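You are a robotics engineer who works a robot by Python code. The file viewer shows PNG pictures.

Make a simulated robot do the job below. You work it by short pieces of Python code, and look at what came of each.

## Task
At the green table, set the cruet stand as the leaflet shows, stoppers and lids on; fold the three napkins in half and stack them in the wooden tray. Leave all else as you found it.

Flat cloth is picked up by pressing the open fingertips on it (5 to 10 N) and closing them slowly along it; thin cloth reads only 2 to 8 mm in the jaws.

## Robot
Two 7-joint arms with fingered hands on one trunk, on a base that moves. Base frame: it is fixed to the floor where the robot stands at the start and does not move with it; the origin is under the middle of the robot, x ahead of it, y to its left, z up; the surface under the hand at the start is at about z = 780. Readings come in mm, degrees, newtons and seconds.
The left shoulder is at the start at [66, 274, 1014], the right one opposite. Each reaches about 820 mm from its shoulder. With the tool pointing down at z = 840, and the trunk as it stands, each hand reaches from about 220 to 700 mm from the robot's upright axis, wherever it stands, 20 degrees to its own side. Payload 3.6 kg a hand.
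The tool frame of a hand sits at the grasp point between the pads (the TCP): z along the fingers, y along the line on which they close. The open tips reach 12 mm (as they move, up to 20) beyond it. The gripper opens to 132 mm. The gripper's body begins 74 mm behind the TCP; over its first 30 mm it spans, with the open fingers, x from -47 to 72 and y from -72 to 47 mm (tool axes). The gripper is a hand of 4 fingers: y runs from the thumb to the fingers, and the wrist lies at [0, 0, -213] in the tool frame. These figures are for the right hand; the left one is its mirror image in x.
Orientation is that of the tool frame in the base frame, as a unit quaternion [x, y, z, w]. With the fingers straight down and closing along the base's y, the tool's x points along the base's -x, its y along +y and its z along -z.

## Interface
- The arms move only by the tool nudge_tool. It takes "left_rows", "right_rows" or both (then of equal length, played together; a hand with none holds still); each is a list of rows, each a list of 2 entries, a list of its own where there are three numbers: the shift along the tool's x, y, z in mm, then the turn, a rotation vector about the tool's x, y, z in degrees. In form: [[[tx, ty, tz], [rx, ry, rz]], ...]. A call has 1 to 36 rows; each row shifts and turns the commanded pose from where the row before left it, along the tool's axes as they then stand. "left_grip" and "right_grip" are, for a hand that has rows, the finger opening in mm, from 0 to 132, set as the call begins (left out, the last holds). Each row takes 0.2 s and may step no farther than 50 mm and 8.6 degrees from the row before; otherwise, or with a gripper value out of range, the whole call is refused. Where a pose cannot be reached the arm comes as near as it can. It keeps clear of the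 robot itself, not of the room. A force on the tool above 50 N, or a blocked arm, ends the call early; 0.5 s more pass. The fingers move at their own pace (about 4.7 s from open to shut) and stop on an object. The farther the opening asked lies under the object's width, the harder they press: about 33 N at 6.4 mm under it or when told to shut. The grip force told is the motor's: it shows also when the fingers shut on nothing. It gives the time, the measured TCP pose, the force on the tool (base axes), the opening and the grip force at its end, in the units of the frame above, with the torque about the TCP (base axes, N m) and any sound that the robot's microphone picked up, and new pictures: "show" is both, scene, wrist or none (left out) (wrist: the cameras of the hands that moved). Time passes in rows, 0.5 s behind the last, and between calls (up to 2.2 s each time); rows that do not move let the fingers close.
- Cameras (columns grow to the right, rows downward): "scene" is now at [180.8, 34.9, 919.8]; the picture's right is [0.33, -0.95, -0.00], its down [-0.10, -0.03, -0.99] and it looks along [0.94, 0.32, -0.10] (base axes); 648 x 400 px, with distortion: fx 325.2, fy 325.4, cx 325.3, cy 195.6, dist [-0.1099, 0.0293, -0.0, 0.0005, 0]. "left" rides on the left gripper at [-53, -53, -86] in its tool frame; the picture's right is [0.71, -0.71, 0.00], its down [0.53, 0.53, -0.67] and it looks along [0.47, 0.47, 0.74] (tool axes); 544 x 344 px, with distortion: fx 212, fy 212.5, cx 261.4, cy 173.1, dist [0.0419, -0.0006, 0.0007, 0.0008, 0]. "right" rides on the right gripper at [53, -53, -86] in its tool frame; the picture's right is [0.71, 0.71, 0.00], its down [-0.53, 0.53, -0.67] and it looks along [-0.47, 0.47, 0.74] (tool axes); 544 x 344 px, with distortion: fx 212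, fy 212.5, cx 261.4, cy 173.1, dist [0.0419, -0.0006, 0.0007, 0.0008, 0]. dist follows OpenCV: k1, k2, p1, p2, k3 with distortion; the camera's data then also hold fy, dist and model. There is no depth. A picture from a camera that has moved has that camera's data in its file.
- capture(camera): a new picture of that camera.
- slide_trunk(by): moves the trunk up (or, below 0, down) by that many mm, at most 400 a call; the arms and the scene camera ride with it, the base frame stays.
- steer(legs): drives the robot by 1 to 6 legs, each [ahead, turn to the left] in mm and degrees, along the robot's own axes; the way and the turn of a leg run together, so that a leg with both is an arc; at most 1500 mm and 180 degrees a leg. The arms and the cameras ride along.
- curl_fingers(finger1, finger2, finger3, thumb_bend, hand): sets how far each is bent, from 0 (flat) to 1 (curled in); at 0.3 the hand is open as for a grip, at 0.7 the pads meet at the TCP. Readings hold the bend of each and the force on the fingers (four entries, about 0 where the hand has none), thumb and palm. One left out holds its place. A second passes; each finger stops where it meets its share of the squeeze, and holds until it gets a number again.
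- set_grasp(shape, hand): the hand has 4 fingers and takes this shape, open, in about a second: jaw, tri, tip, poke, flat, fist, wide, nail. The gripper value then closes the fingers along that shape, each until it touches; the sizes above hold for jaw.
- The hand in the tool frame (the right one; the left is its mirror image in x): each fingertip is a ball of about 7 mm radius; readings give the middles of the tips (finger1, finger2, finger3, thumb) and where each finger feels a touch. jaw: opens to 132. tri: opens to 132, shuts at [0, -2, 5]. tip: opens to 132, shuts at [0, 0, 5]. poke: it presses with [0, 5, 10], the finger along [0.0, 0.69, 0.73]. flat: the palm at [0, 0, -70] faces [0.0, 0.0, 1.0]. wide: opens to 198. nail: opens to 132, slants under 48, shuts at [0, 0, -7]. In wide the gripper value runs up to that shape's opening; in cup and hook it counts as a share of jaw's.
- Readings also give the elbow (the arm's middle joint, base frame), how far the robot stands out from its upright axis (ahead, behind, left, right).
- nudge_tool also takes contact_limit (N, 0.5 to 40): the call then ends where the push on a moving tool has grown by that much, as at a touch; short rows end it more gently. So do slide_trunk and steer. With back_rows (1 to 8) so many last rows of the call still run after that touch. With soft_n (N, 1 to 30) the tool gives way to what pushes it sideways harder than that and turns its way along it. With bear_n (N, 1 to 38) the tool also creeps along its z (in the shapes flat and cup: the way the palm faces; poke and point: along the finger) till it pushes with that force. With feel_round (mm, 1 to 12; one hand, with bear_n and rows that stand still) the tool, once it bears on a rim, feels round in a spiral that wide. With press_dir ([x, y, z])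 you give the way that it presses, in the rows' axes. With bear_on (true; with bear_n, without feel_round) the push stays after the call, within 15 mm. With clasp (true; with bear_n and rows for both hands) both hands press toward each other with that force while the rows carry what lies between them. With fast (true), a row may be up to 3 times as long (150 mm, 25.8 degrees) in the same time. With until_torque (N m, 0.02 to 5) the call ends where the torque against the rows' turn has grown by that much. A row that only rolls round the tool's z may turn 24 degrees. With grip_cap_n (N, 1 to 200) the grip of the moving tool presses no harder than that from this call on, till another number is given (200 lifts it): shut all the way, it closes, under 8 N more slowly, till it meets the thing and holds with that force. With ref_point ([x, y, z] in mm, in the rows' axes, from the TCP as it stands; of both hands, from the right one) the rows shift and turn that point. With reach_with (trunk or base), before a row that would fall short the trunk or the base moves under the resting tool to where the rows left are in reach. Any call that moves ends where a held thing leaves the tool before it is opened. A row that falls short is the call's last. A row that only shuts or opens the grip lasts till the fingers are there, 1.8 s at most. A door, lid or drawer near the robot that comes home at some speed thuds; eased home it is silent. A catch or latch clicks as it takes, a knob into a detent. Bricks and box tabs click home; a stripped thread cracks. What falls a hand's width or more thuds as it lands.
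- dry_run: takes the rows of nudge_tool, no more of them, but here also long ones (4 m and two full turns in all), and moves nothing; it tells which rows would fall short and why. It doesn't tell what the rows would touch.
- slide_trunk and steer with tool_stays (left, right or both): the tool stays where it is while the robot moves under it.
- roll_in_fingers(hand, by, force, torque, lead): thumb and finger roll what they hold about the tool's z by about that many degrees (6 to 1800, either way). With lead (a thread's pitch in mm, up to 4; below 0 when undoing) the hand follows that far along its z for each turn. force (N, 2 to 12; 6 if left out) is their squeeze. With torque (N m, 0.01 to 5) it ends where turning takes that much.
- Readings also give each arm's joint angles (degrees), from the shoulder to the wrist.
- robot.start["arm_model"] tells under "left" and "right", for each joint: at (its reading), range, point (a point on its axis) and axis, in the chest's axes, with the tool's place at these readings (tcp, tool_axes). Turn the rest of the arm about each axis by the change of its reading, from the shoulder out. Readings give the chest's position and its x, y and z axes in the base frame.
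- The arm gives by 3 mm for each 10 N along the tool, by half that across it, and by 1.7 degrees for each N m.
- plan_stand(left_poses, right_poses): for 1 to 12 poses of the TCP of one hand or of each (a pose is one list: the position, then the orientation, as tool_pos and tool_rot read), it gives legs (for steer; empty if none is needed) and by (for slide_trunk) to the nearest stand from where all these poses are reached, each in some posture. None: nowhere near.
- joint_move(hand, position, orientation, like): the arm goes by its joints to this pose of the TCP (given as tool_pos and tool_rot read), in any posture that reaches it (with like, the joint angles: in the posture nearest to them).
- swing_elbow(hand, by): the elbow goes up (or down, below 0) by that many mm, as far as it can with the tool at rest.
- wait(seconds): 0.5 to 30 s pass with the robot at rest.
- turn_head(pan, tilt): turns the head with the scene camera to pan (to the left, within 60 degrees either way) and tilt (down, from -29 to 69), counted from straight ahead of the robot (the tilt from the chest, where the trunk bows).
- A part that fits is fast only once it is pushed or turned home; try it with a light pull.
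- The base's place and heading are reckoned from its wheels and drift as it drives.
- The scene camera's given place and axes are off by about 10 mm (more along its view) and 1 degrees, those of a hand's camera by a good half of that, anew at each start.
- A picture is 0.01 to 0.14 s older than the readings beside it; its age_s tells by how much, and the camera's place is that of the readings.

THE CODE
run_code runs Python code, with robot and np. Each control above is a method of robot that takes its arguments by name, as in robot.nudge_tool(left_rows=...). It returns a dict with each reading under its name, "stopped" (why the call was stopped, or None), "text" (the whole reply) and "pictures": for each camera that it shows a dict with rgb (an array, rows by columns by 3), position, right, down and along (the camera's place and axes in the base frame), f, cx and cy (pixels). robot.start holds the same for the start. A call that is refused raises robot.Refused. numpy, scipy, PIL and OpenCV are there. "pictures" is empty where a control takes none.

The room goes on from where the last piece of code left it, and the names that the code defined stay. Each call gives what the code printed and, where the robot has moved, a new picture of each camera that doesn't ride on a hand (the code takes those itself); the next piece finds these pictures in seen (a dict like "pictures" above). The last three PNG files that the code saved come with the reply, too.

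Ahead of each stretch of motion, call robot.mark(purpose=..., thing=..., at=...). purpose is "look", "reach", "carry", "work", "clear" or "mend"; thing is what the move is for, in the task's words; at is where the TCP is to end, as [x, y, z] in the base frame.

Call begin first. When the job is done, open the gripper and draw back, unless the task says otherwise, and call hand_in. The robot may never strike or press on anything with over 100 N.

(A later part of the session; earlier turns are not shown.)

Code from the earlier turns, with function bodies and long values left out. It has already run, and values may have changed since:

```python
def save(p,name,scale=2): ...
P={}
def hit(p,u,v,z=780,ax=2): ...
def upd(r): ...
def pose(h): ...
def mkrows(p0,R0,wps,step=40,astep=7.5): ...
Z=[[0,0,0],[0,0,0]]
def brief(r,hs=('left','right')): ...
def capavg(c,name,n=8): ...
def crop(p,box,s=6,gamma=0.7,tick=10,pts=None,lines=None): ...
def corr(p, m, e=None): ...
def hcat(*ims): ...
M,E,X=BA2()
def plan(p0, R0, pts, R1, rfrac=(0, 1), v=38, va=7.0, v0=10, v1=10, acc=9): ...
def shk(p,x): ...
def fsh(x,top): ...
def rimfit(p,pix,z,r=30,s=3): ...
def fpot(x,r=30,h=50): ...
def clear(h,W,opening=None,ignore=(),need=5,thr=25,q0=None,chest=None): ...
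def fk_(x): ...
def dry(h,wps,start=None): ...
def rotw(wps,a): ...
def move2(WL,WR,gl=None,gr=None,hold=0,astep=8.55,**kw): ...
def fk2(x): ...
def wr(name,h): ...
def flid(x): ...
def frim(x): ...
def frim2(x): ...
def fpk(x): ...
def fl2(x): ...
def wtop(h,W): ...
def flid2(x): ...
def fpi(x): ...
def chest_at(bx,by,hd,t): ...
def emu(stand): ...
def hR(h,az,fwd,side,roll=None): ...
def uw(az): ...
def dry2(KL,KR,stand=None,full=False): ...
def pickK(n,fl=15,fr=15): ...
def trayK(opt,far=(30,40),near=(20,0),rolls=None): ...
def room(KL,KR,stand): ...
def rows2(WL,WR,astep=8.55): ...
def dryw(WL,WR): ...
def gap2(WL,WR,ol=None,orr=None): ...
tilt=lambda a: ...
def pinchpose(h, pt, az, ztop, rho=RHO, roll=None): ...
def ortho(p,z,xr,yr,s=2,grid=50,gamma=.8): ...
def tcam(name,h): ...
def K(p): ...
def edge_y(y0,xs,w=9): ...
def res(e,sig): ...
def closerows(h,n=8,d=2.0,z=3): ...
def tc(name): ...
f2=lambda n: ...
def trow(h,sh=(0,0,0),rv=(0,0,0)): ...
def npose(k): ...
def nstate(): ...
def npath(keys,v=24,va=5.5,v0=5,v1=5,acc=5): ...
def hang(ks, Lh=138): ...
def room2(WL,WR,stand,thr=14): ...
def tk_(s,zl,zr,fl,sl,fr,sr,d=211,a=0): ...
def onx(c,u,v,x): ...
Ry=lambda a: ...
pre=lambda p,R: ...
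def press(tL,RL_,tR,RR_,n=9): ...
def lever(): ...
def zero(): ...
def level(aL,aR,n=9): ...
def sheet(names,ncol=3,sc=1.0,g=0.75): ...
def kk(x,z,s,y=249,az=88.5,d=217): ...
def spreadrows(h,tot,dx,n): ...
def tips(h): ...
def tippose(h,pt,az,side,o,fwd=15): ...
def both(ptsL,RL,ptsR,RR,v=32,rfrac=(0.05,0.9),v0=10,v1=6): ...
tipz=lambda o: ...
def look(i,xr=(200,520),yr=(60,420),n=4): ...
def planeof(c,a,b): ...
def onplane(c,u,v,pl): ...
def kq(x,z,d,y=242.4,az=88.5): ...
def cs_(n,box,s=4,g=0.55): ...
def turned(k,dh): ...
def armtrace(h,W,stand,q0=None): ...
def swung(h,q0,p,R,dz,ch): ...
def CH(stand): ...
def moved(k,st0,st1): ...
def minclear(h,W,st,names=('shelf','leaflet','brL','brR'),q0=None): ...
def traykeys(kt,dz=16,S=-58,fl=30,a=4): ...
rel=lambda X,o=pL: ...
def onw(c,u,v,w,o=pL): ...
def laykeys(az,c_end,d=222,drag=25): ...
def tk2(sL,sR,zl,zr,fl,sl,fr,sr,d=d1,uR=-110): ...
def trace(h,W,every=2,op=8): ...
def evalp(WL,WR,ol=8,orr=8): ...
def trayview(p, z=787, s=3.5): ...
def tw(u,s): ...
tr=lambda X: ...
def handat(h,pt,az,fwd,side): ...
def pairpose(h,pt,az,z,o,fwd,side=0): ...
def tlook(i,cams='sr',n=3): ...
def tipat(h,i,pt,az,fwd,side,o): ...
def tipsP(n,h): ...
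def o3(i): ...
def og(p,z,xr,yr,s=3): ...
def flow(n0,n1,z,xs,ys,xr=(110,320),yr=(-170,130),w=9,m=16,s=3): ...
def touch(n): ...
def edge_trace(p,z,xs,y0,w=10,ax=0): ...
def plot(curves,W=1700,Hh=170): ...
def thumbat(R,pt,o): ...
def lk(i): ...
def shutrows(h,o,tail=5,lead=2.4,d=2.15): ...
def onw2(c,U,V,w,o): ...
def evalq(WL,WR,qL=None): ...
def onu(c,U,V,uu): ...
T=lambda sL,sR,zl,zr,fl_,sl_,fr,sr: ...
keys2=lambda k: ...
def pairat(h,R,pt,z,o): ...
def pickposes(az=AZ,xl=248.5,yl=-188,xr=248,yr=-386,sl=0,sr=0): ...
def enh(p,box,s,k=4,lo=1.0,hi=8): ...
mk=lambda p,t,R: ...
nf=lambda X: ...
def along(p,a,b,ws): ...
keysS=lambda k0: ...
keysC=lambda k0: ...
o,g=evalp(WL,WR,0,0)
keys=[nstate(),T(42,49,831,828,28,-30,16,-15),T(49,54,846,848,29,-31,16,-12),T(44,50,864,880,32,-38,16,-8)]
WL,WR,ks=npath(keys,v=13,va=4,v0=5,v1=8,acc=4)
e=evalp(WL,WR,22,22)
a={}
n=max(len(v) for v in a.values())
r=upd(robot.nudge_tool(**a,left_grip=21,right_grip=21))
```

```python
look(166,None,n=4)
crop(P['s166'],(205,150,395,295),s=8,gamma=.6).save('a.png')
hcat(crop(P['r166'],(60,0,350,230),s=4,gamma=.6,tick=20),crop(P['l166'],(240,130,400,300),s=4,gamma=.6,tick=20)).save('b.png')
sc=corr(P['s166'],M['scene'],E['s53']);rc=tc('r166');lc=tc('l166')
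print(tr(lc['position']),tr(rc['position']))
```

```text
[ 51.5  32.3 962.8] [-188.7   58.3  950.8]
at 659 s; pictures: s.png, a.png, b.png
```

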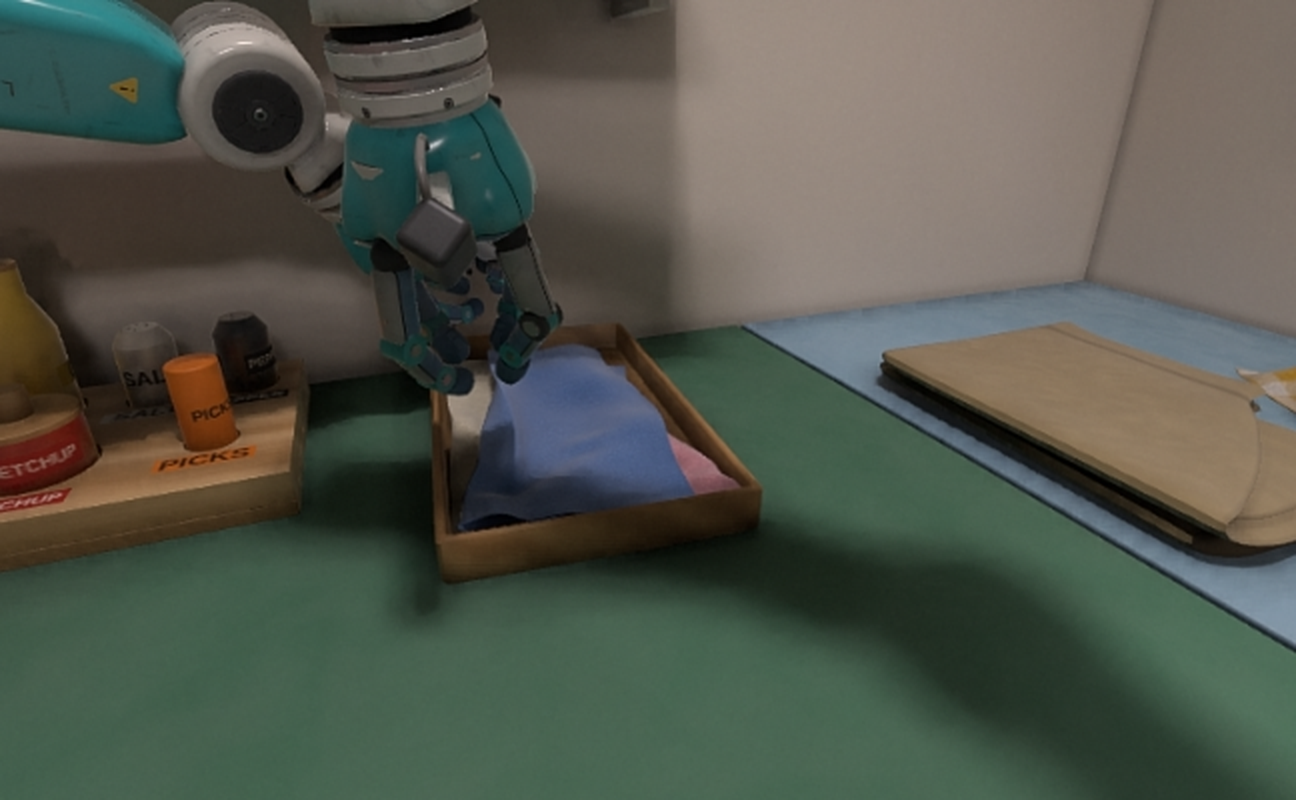

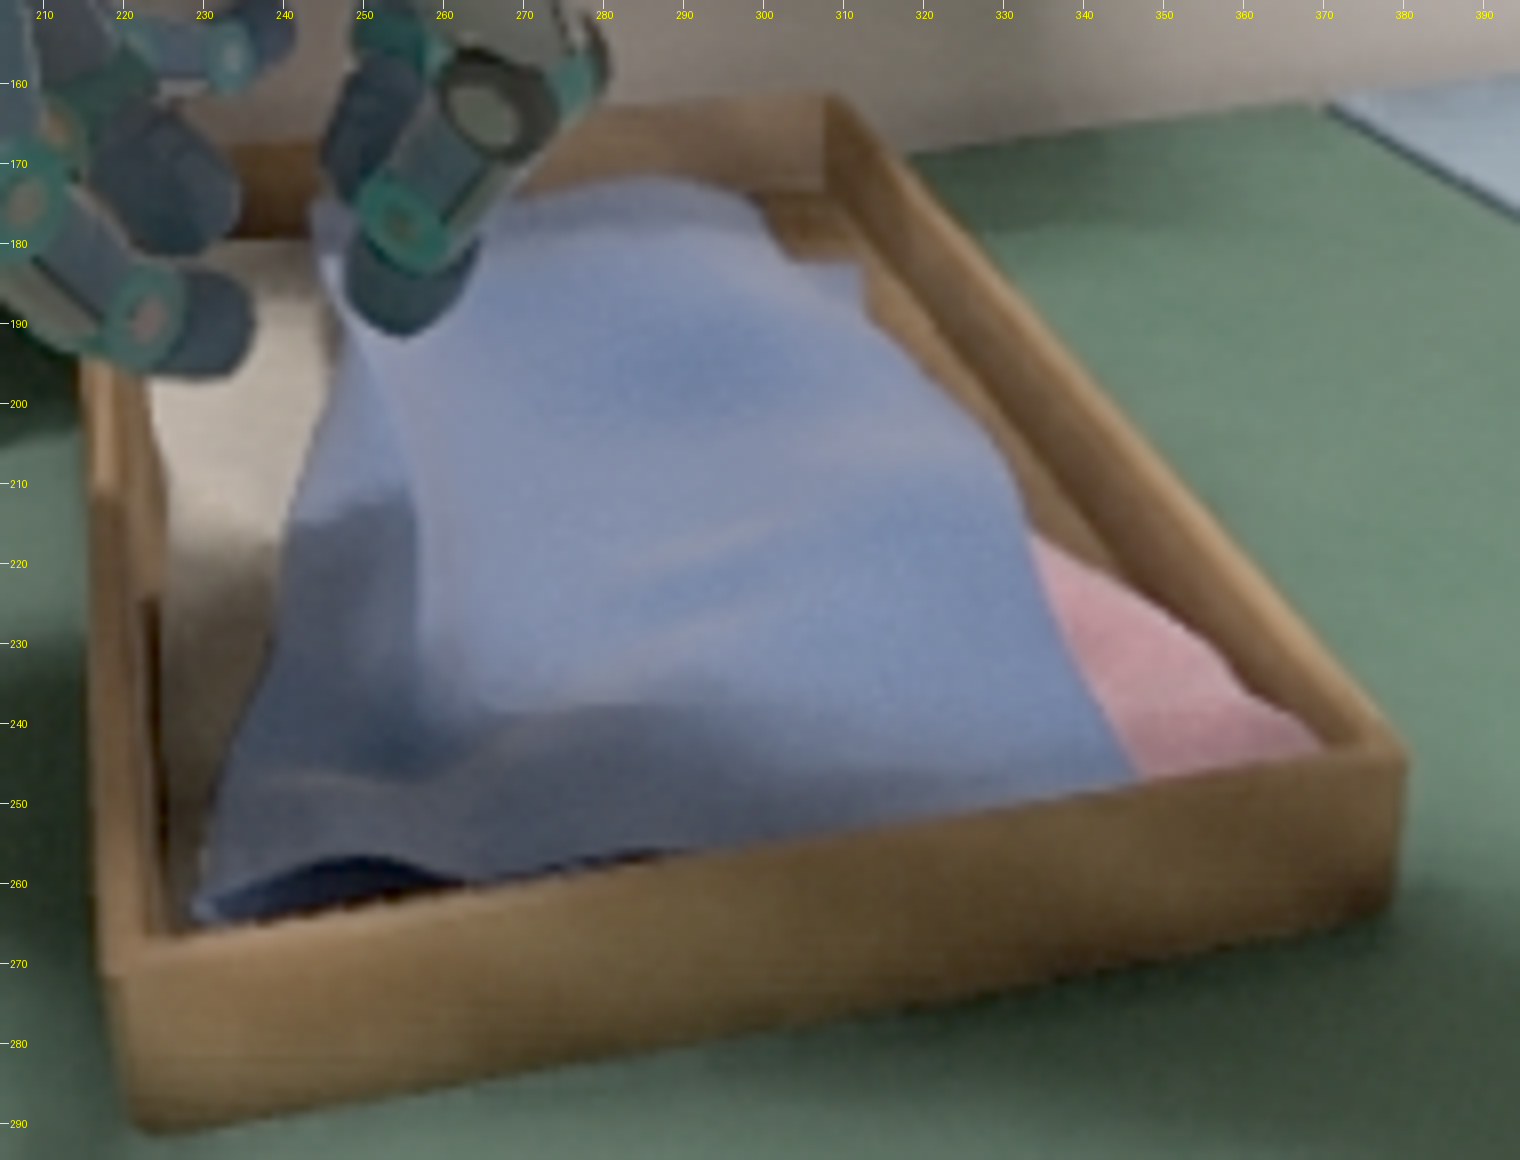

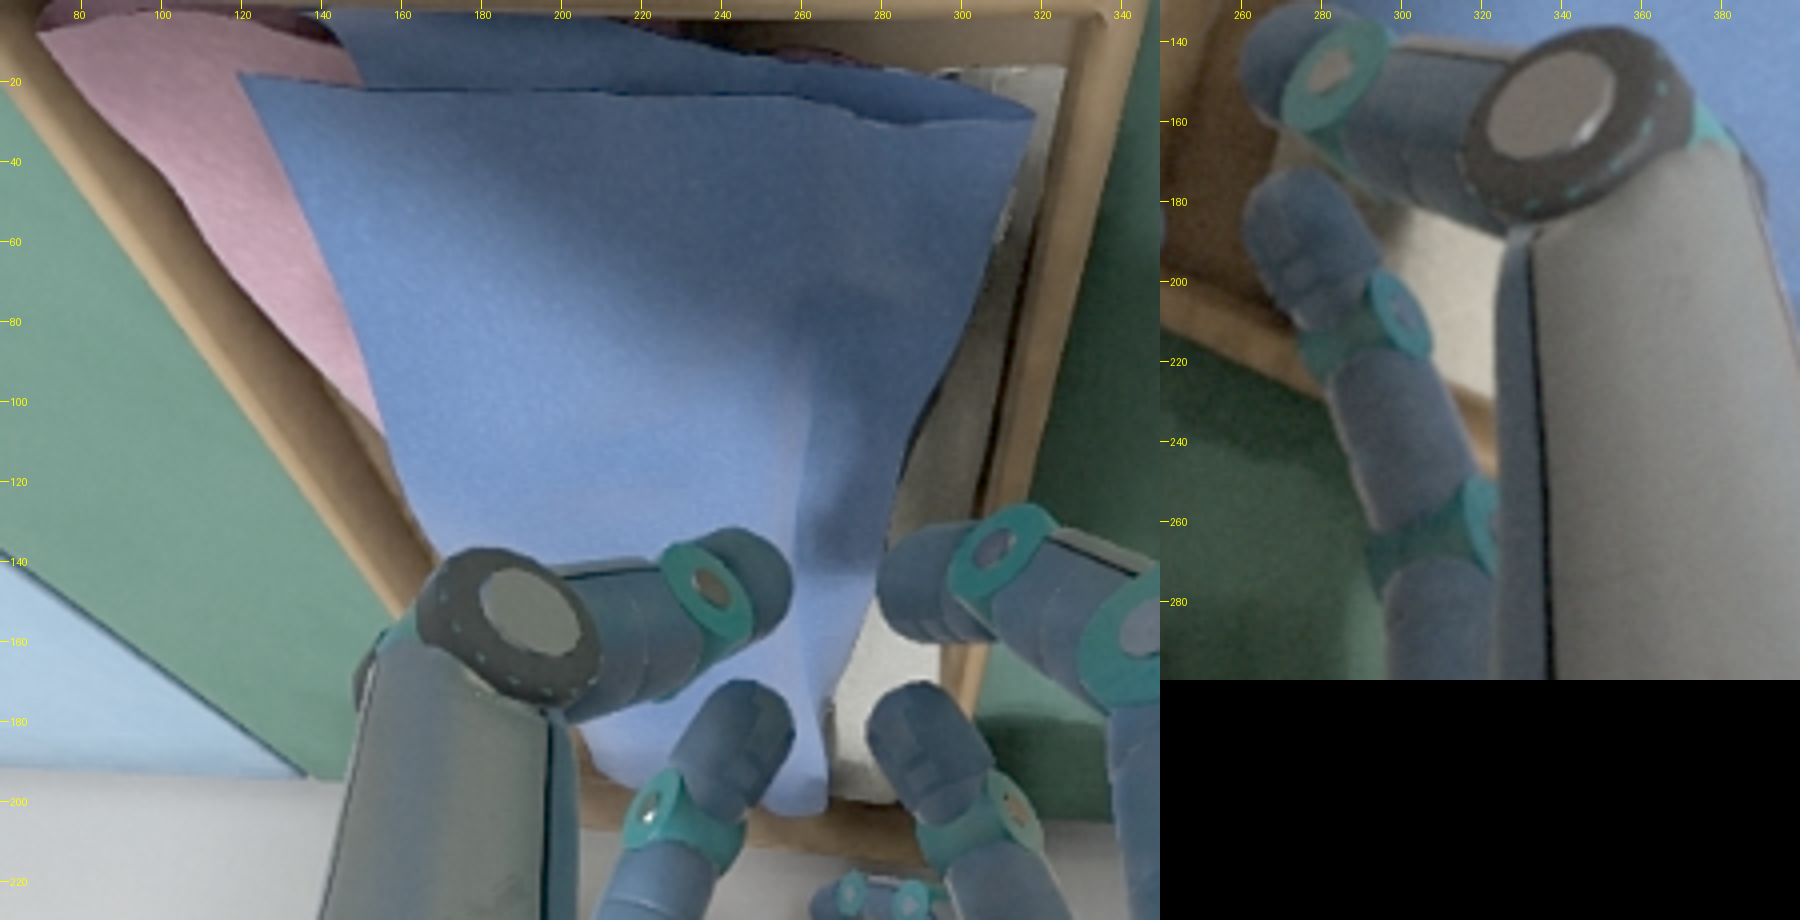

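```python
print('far corners',tr(hit(lc,535/1.75,79/1.75,794)),tr(hit(lc,603/1.75,49/1.75,789)),'near top',tr(hit(rc,119,18,799)),'near bottom edge',tr(hit(rc,143,7,796)))
pl,Rl=pose('left');pr,Rr=pose('right')
RLf=hR('left',-20,28,-20,45);RRf=hR('right',-15,18,5,45)
WL=plan(pl,Rl,[[570,-105,884],[470,-40,905],[380,70,925]],RLf,(0.15,0.95),30,v0=8,v1=8)
WR=plan(pr,Rr,[[390,-170,905],[320,-250,920],[280,-300,925]],RRf,(0.05,0.95),30,v0=14,v1=8)
n=max(len(WL),len(WR));WL+=[WL[-1]]*(n-len(WL));WR+=[WR[-1]]*(n-len(WR))
e=evalp(WL,WR,90,90);print(n,e);dryw(WL,WR)
```

```text
far corners [121.5 -53.9 794. ] [ 97.5 -70.6 789. ] near top [-126.9  -59.3  799. ] near bottom edge [-132.4  -40.9  796. ]
14 ({'l': ({'tray': (19, 'finger', 0)}, 'err', 12.9, 'j4', 75, 'j6', 34, 114), 'r': ({}, 'err', 0.0, 'j4', 68, 'j6', 86, 92)}, (61, 'wrist', 'body', 0))
14 rows: left hand would fall short: row 13, 14 (row 13: joint 4 at its end (1 is at the shoulder); short by 19.0 mm and 1.0 degrees; another posture of the arm reaches the last pose; with reach_with the robot looks for a place from which the rows are in reach)
at 659 s; pictures: scene
```

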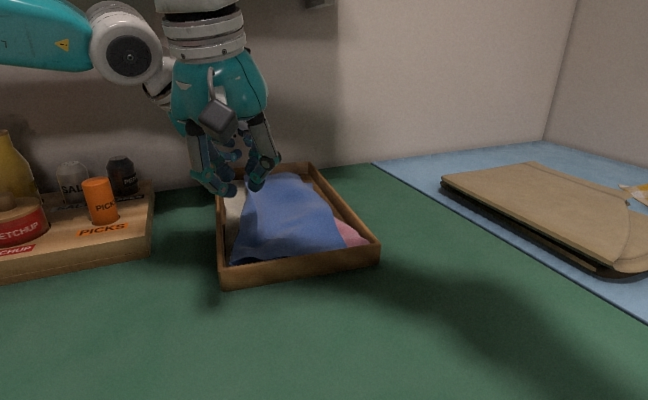

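```python
RLf=hR('left',-20,20,-18,45)
WL=plan(pl,Rl,[[575,-110,884],[480,-85,902],[385,-70,915]],RLf,(0.15,0.95),30,v0=8,v1=8)
WR=plan(pr,Rr,[[390,-175,905],[320,-260,920],[280,-320,925]],RRf,(0.05,0.95),32,v0=14,v1=8)
n=max(len(WL),len(WR));WL+=[WL[-1]]*(n-len(WL));WR+=[WR[-1]]*(n-len(WR))
e=evalp(WL,WR,90,90);print(n,e)
assert e[1][0]>25 and e[0]['l'][0].get('shelf',(99,))[0]>=18 and min([v[0] for h in 'lr' for v in e[0][h][0].values()]+[99])>=15 and dryw(WL,WR)
robot.mark(purpose='clear',thing='blue napkin',at=[385,-70,915])
r=move2(WL,WR,gl=90,gr=90,hold=2,grip_cap_n=200)
look(167,None,n=4)
hcat(trayview(tc('l167'),z=797,s=2.4),trayview(corr(P['s167'],M['scene'],E['s53']),z=797,s=2.4)).save('o.png')
```

```text
12 ({'l': ({'tray': (19, 'finger', 0)}, 'err', 0.0, 'j4', 75, 'j6', 34, 67), 'r': ({}, 'err', 0.0, 'j4', 68, 'j6', 84, 92)}, (62, 'body', 'finger', 0))
12 rows: every row is in reach
t 662.0 stopped None
left [384.2, -71.2, 914.2] [0.498, 0.836, -0.11, 0.204] F [1.1, -1.0, -1.1] T [0.05, 0.14, -0.04] open 88.3 g 0.1 ff [0.0, 0.0, 0.0, 0.1, 0.0, 0.1] q [87.7, 51.4, -78.1, 125.5, -112.2, 68.3, -31.2] elb [425.1, 284.1, 1142.0]
right [279.9, -320.3, 925.5] [0.496, 0.853, 0.08, 0.143] F [0.6, 0.2, 0.0] T [-0.06, 0.09, 0.0] open 88.6 g 0.1 ff [0.0, 0.1, 0.0, 0.1, 0.0, 0.0] q [71.6, 62.7, -58.0, 127.9, 75.6, -84.9, 27.4] elb [30.0, -543.0, 1102.9]
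["left joints allow a turn about the tool's z of: [220.0, -230.0]", "right joints allow a turn about the tool's z of: [150.0, -200.0]"]
at 662 s; pictures: scene, h.png, s.png, o.png
```

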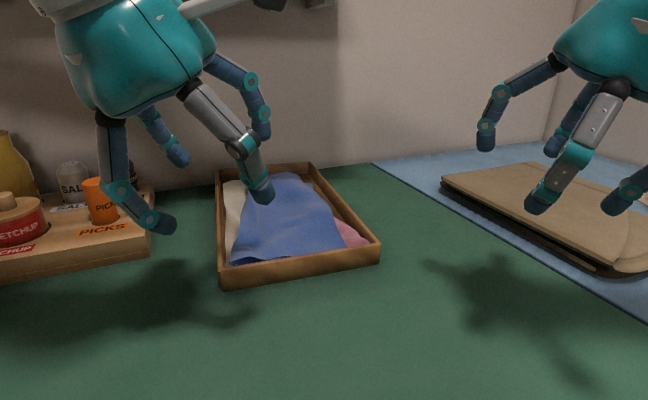

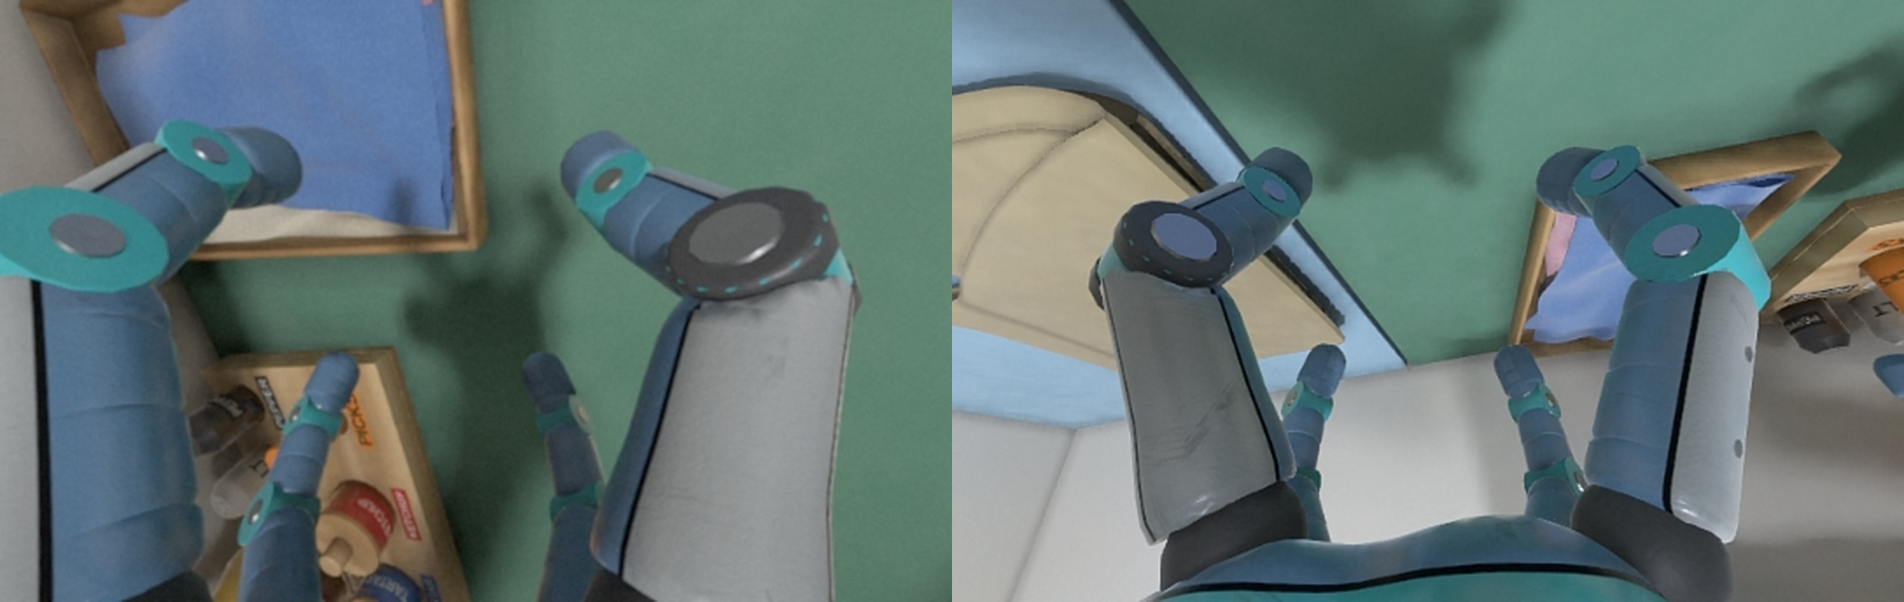

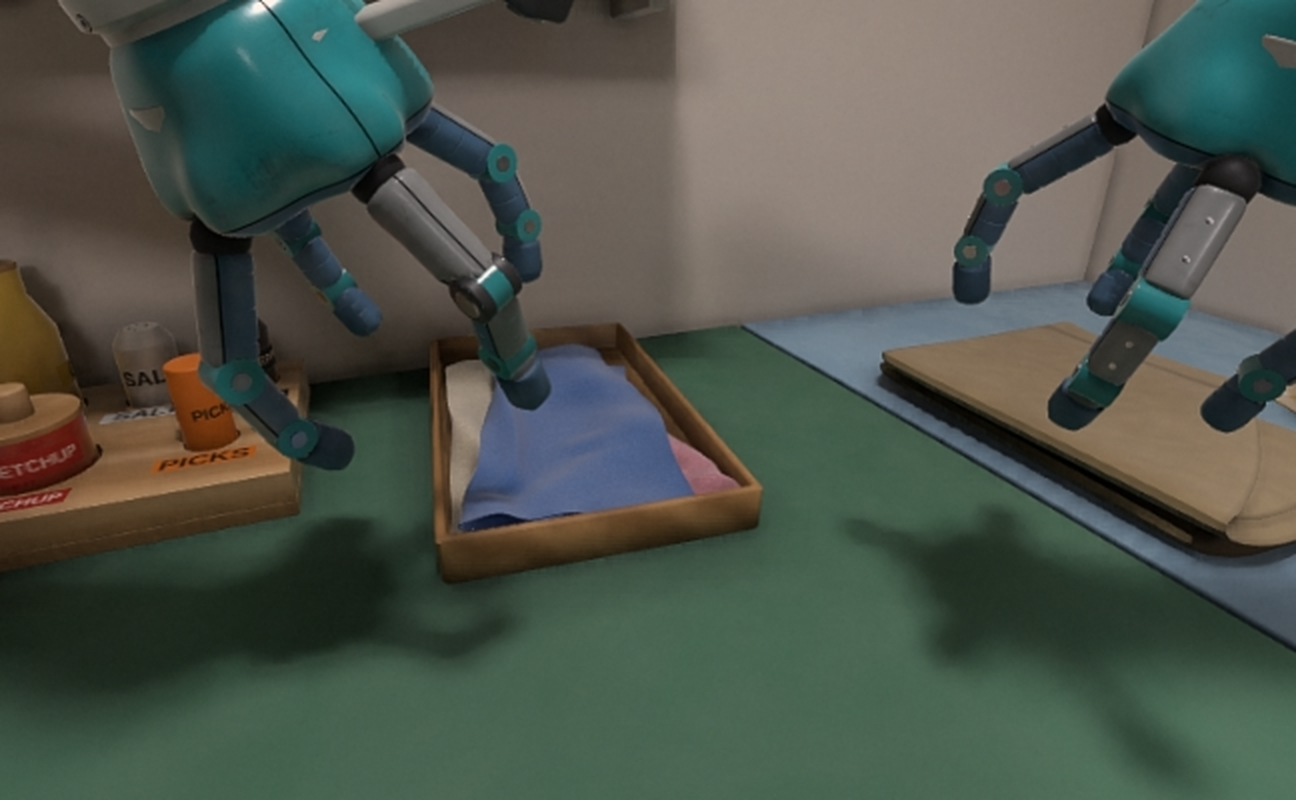

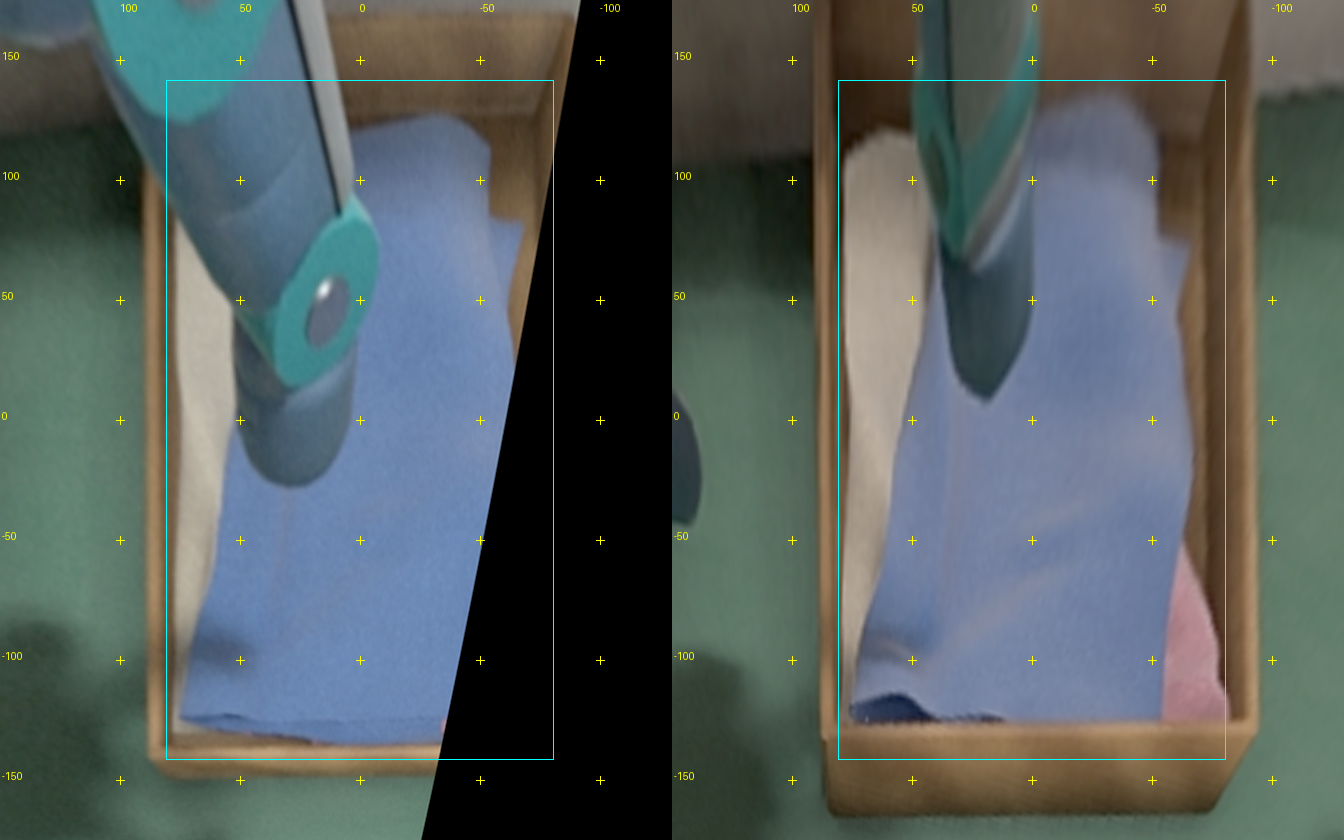

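```python
robot.mark(purpose='look',thing='cruet stand',at=[384,-71,914])
r=upd(robot.turn_head(pan=32,tilt=18));capavg('scene','s168',4)
save(P['s168'],'s.png',2);print(r['stopped'],r['left_wrist_force'],r['right_wrist_force'])
```

```text
None [1.0, -1.0, -1.1] [0.7, 0.2, 0.0]
at 663 s; pictures: scene, s.png
```

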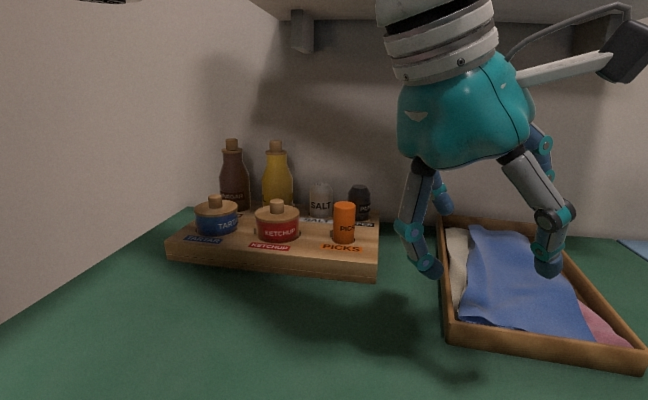

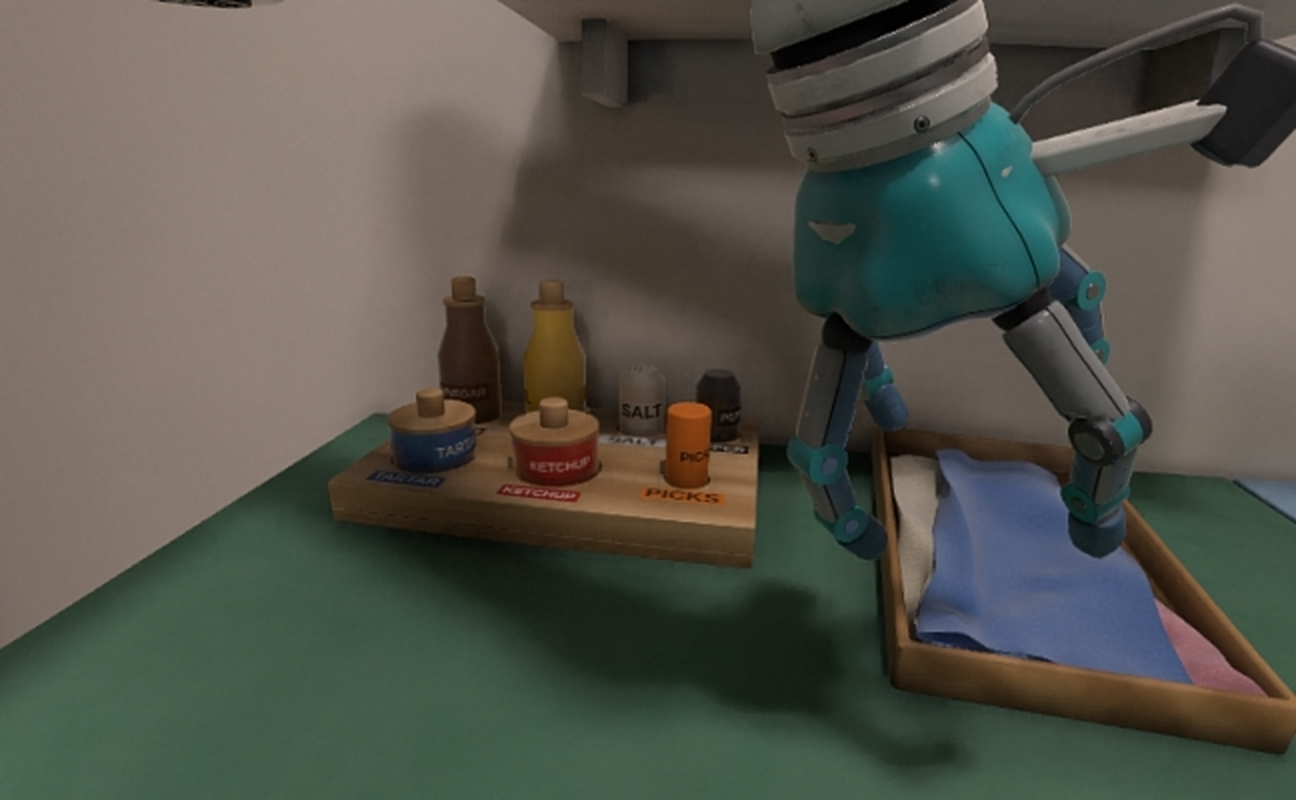

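Request:
hand_in()

```text
Handed in.
```

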